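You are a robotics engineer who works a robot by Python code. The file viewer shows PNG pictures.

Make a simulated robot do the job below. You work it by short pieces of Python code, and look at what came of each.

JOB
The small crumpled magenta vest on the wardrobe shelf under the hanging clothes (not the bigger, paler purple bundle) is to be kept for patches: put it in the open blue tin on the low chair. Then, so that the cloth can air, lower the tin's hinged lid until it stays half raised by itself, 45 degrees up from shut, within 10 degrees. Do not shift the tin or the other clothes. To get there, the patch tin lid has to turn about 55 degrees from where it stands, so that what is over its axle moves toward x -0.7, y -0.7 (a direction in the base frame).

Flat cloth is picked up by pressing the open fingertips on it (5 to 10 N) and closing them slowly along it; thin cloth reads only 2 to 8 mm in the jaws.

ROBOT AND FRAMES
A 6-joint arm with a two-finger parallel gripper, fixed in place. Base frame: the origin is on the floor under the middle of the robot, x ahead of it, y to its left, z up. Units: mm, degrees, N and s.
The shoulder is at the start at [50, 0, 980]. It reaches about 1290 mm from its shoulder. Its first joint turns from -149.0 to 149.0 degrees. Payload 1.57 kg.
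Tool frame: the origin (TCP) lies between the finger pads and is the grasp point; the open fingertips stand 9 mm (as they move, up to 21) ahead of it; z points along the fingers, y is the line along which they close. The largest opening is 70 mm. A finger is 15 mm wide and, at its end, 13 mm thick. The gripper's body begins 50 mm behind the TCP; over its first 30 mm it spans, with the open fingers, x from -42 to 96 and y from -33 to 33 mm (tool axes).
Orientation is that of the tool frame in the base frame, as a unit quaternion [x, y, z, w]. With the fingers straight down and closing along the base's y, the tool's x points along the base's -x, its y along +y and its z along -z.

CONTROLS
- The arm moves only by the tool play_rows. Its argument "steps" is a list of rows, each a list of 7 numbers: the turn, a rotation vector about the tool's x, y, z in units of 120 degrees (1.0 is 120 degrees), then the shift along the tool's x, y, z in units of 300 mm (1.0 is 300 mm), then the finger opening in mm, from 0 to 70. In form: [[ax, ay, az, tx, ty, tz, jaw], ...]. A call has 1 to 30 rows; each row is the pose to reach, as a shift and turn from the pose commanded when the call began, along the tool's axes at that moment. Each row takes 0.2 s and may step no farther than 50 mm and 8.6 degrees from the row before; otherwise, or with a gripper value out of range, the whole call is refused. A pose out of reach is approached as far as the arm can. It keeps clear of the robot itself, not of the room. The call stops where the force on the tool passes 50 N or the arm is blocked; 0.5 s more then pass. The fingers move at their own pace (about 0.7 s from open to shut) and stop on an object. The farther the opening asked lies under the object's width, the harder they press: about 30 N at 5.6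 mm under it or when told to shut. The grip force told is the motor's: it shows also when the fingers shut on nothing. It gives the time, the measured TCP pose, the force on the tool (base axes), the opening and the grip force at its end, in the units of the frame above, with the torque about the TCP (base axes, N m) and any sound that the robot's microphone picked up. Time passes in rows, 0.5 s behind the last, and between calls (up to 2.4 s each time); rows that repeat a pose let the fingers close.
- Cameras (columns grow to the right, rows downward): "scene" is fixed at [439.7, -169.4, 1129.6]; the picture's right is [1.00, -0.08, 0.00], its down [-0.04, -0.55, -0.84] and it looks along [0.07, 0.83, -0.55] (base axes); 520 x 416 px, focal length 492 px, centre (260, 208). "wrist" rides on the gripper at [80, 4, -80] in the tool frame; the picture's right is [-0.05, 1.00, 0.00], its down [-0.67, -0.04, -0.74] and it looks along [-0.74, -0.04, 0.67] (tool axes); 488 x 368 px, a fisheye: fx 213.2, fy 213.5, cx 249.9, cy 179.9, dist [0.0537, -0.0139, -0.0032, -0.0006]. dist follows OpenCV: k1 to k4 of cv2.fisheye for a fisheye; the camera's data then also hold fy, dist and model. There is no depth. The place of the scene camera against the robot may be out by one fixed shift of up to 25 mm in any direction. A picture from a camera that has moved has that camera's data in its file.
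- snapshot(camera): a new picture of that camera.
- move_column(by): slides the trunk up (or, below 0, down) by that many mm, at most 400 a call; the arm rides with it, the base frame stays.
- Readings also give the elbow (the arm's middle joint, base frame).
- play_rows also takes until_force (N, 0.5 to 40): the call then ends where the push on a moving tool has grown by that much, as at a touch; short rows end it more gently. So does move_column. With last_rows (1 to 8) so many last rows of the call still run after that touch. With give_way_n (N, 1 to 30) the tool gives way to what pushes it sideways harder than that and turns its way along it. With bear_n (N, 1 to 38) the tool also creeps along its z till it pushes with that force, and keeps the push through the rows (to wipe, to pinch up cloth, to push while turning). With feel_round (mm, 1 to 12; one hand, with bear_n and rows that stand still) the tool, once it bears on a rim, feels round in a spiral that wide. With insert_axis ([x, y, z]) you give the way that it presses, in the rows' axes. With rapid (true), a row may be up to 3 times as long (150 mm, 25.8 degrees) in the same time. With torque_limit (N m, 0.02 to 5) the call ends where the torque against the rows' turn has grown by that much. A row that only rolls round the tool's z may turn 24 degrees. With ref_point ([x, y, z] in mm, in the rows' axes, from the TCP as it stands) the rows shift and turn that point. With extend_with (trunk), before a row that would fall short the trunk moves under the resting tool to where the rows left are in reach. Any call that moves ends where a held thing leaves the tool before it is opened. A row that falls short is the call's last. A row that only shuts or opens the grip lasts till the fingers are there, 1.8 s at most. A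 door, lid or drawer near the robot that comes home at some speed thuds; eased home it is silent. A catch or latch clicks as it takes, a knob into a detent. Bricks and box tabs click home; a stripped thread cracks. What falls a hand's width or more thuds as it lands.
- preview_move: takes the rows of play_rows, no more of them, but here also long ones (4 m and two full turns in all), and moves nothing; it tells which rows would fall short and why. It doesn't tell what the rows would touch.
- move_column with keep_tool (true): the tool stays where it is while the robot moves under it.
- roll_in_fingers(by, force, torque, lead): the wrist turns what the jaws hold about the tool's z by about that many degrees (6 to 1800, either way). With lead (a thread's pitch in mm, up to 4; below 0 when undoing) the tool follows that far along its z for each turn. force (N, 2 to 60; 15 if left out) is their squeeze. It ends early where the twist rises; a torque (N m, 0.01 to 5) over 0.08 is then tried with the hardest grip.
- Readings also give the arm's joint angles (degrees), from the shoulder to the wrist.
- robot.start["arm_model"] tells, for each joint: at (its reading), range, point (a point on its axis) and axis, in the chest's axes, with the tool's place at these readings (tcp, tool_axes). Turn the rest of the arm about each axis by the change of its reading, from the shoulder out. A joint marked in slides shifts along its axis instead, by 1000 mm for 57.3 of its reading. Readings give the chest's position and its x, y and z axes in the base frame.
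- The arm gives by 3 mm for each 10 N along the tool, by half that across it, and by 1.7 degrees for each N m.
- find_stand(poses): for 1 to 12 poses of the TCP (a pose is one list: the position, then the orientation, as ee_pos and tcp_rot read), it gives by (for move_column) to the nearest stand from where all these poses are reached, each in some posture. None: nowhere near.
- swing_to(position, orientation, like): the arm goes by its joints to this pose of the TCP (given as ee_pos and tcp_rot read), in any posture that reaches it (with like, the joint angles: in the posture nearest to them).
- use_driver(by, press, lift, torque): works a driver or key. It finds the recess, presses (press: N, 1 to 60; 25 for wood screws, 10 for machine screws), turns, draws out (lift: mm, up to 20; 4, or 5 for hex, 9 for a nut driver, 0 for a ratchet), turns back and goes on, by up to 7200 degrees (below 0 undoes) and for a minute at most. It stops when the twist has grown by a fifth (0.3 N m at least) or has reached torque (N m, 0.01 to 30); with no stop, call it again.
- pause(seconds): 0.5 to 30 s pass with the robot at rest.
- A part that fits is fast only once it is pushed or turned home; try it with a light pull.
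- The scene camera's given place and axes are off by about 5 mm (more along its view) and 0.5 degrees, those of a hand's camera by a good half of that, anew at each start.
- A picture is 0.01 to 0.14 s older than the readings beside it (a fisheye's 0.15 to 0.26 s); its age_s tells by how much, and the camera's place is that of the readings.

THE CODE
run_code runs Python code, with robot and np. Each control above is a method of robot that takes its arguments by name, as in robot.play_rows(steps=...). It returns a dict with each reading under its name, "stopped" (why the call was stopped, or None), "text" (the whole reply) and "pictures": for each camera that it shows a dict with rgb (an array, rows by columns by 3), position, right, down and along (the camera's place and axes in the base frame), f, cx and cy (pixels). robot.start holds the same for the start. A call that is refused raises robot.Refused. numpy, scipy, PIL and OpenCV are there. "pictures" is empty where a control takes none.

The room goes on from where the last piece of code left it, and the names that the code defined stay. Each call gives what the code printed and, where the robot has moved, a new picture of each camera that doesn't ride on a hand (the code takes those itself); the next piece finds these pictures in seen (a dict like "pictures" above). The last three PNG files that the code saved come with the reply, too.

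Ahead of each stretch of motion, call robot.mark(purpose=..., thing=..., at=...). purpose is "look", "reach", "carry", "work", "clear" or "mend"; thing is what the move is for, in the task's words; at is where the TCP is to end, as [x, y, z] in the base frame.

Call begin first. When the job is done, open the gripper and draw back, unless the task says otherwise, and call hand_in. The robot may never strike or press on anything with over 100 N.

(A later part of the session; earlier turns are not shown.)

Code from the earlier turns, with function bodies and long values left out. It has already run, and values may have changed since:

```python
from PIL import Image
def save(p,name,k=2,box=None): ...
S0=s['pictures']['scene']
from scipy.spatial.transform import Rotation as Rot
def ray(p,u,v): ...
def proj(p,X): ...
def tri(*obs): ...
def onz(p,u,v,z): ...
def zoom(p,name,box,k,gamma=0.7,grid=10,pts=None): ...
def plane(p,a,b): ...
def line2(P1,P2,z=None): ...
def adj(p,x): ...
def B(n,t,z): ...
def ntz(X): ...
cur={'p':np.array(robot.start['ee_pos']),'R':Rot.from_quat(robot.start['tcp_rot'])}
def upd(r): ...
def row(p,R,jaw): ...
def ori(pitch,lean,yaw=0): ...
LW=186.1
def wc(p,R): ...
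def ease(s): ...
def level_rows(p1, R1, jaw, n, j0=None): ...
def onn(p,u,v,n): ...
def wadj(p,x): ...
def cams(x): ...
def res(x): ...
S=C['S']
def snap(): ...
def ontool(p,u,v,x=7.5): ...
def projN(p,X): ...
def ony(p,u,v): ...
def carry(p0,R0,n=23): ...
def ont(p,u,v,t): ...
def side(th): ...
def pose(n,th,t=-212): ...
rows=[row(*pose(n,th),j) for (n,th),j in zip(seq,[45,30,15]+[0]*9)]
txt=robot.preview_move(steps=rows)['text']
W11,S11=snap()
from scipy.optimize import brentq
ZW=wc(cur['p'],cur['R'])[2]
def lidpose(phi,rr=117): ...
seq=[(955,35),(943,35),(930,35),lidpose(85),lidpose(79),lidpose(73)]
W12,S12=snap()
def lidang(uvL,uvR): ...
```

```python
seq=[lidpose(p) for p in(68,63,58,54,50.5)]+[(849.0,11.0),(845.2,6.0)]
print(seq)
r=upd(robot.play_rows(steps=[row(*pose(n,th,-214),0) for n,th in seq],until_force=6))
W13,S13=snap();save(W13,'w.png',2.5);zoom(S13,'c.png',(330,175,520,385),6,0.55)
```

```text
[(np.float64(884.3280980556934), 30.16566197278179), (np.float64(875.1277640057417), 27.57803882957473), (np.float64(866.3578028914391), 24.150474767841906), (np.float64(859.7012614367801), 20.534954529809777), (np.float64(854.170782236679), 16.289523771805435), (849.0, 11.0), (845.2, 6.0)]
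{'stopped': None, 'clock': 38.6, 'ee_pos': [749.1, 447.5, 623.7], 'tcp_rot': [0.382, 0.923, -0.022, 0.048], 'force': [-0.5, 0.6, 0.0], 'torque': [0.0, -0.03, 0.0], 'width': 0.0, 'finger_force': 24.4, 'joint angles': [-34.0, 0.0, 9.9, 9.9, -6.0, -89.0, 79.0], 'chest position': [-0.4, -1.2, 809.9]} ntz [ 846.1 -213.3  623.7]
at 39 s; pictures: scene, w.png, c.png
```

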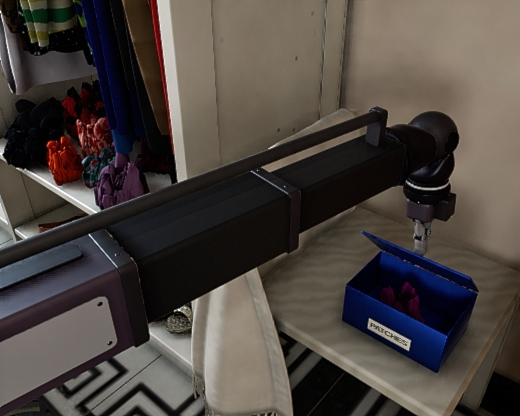

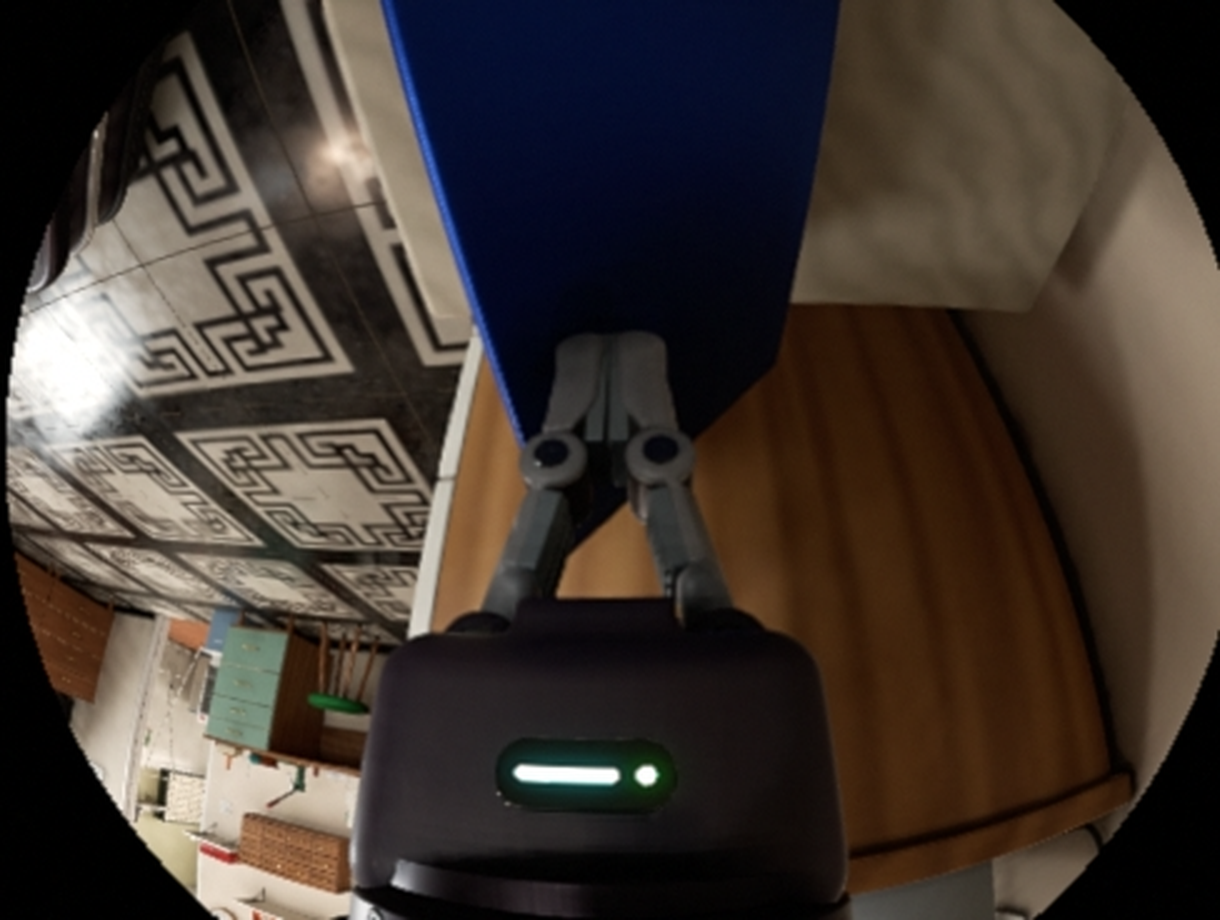

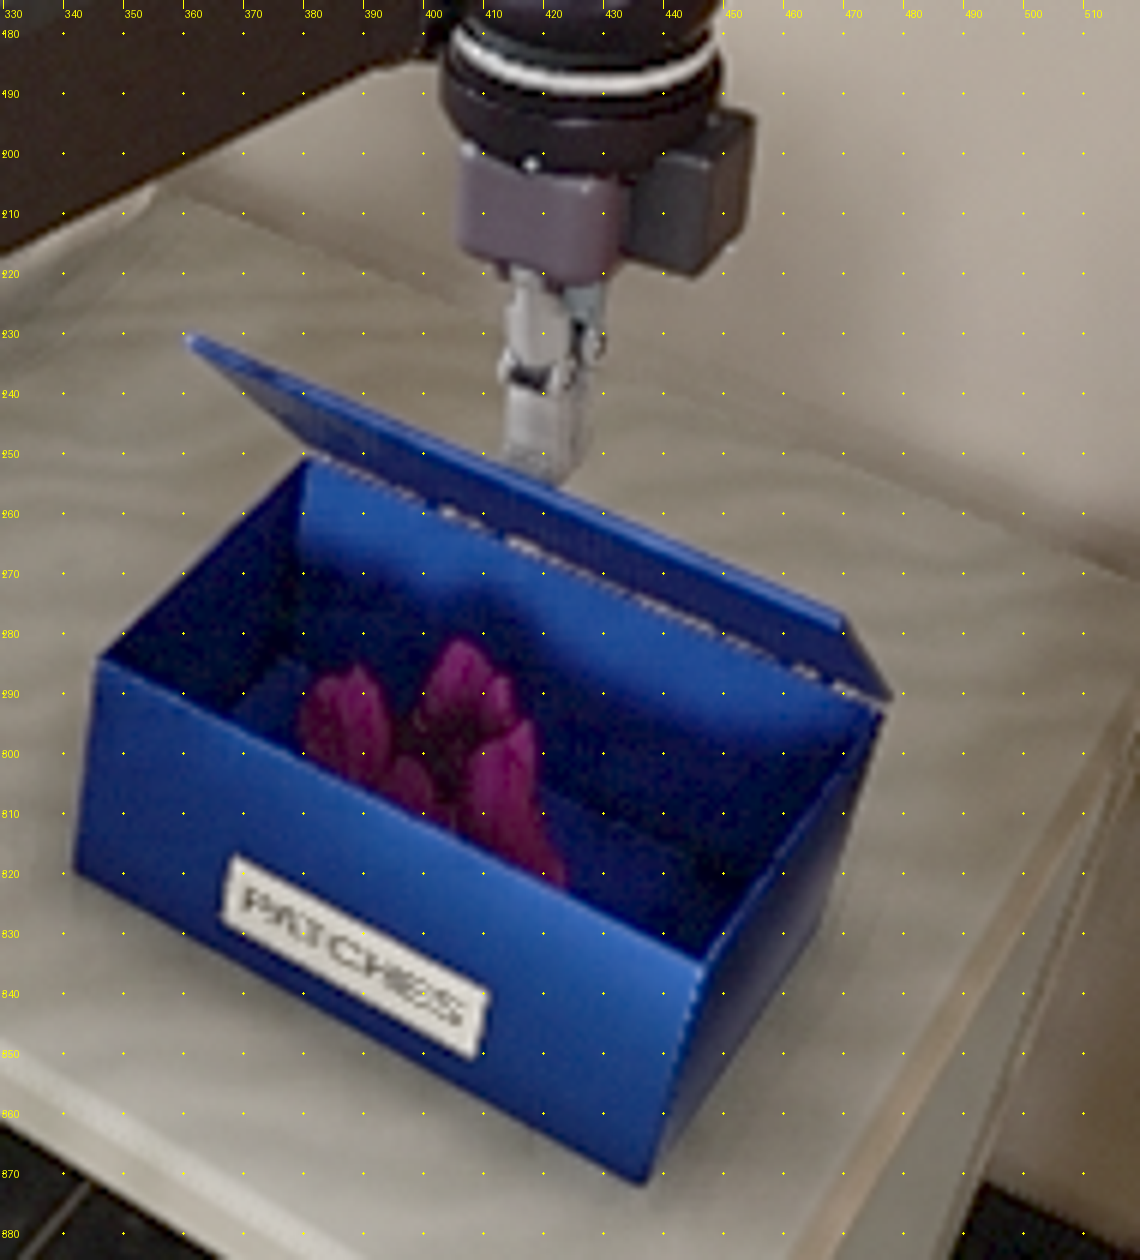

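```python
print(lidang((360.5,231.5),(469.7,278)))
end=B(740,-200,cur['p'][2]+100)
robot.mark(purpose='clear',thing="tin's hinged lid",at=[float(v) for v in end])
r=upd(robot.move_column(by=100))
rows,pe=level_rows(end,cur['R'],70,5)
r=upd(robot.play_rows(steps=rows))
W14,S14=snap();save(W14,'w.png',2);zoom(S14,'c.png',(330,175,520,385),6,0.55)
Image.fromarray(np.hstack([S0['rgb'][80:340,:300],S14['rgb'][80:340,:300]])).resize((1500,650),Image.LANCZOS).save('a.png')
```

```text
[(np.float64(45.0), np.float64(137.4)), (np.float64(45.2), np.float64(130.7))]
{'stopped': None, 'clock': 40.3, 'ee_pos': [748.0, 448.3, 725.6], 'tcp_rot': [0.382, 0.923, -0.023, 0.048], 'force': [1.1, 0.2, 0.1], 'torque': [-0.02, 0.0, -0.02], 'width': 0.0, 'finger_force': 24.2, 'joint angles': [-34.0, 0.0, 9.9, 10.0, -6.1, -89.2, 79.0], 'chest position': [0.4, 0.9, 910.0]} ntz [ 845.9 -211.9  725.6]
{'stopped': None, 'clock': 41.7, 'ee_pos': [666.5, 381.8, 725.6], 'tcp_rot': [0.381, 0.923, -0.023, 0.048], 'force': [0.8, 0.2, -0.8], 'torque': [-0.01, 0.01, -0.02], 'width': 69.6, 'finger_force': 0.1, 'joint angles': [-33.3, 0.0, 6.9, 6.9, -6.0, -89.0, 78.3], 'chest position': [0.4, 0.9, 910.0]} ntz [ 741.3 -201.3  725.6]
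at 42 s; pictures: scene, w.png, c.png, a.png
```

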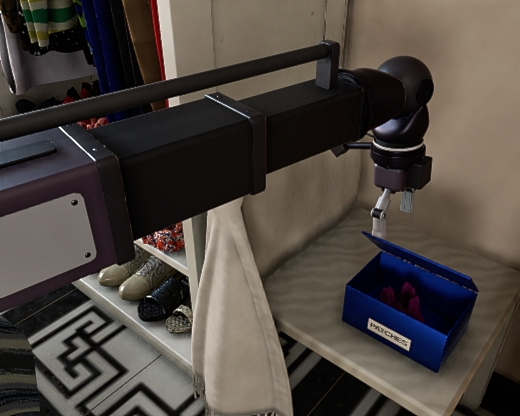

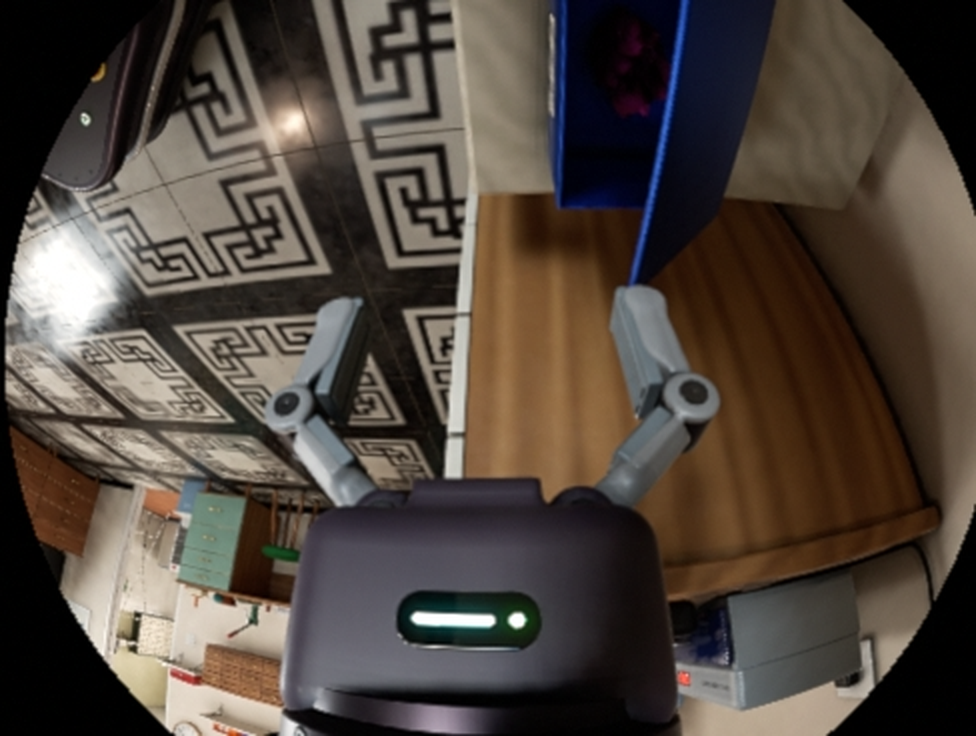

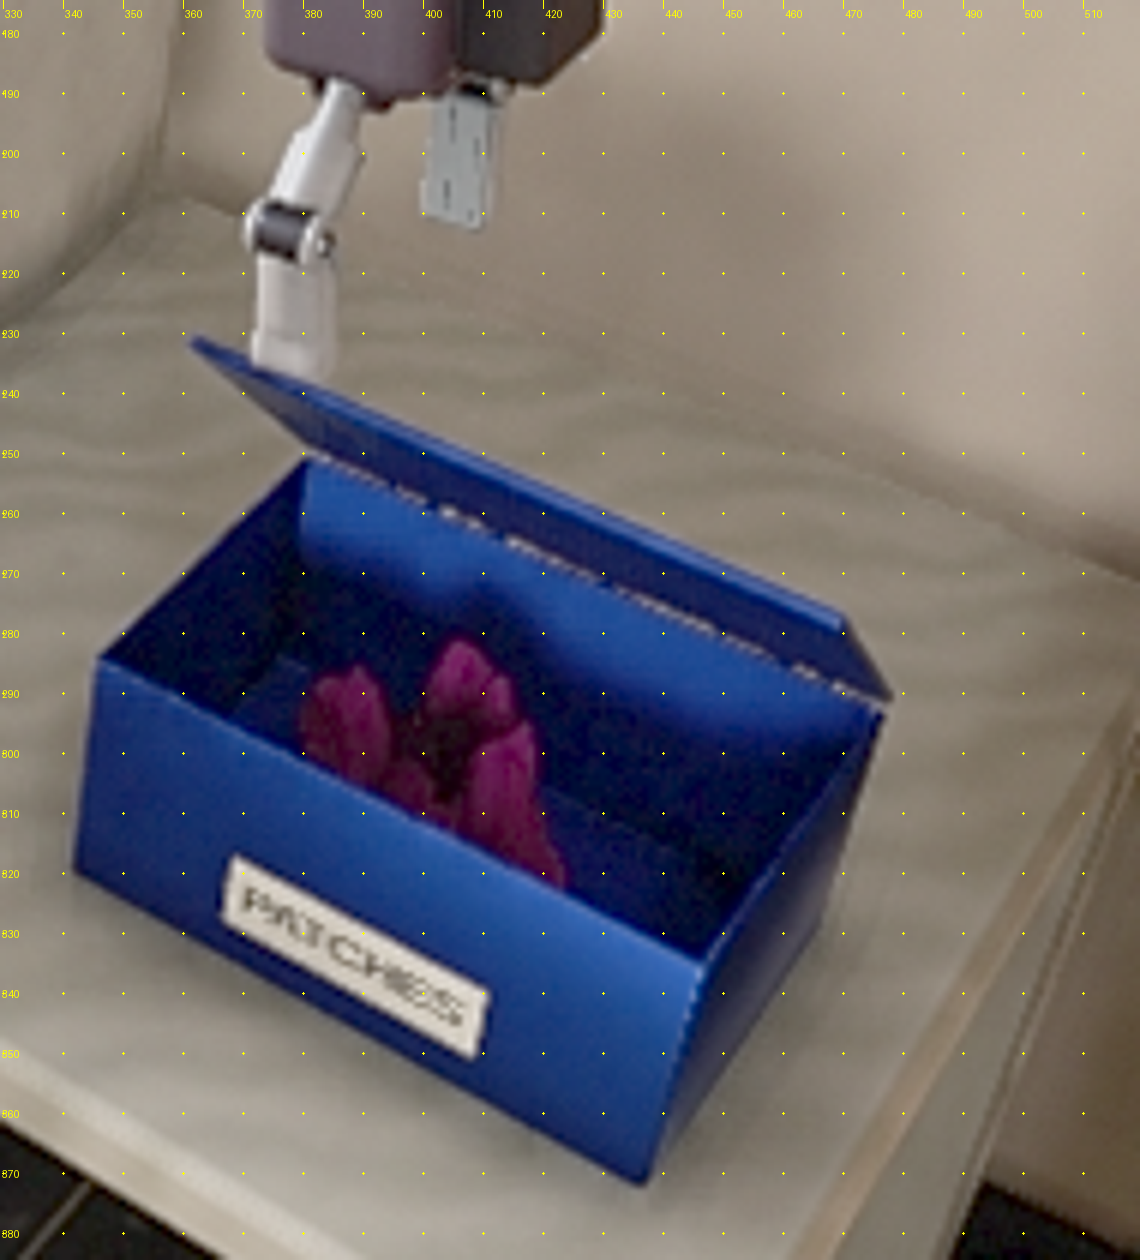

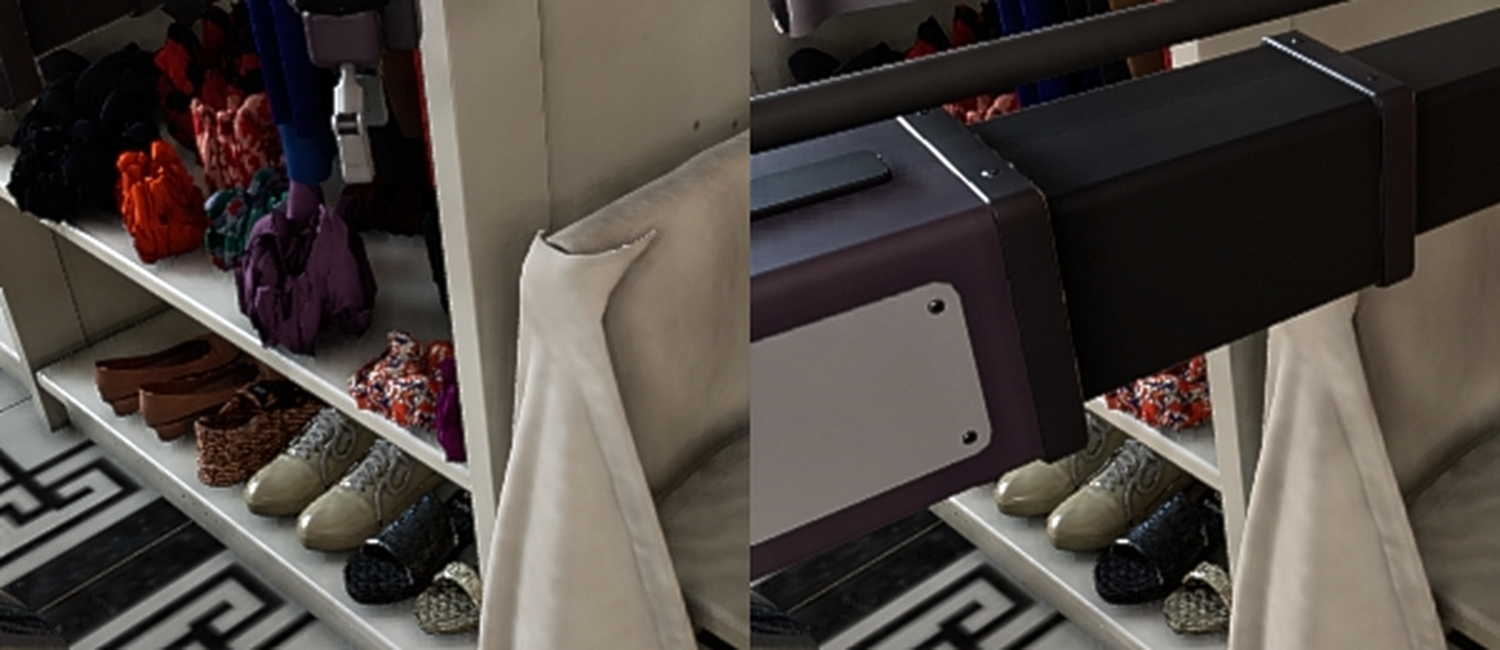

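Request:
hand_in()

```text
Handed in.
```

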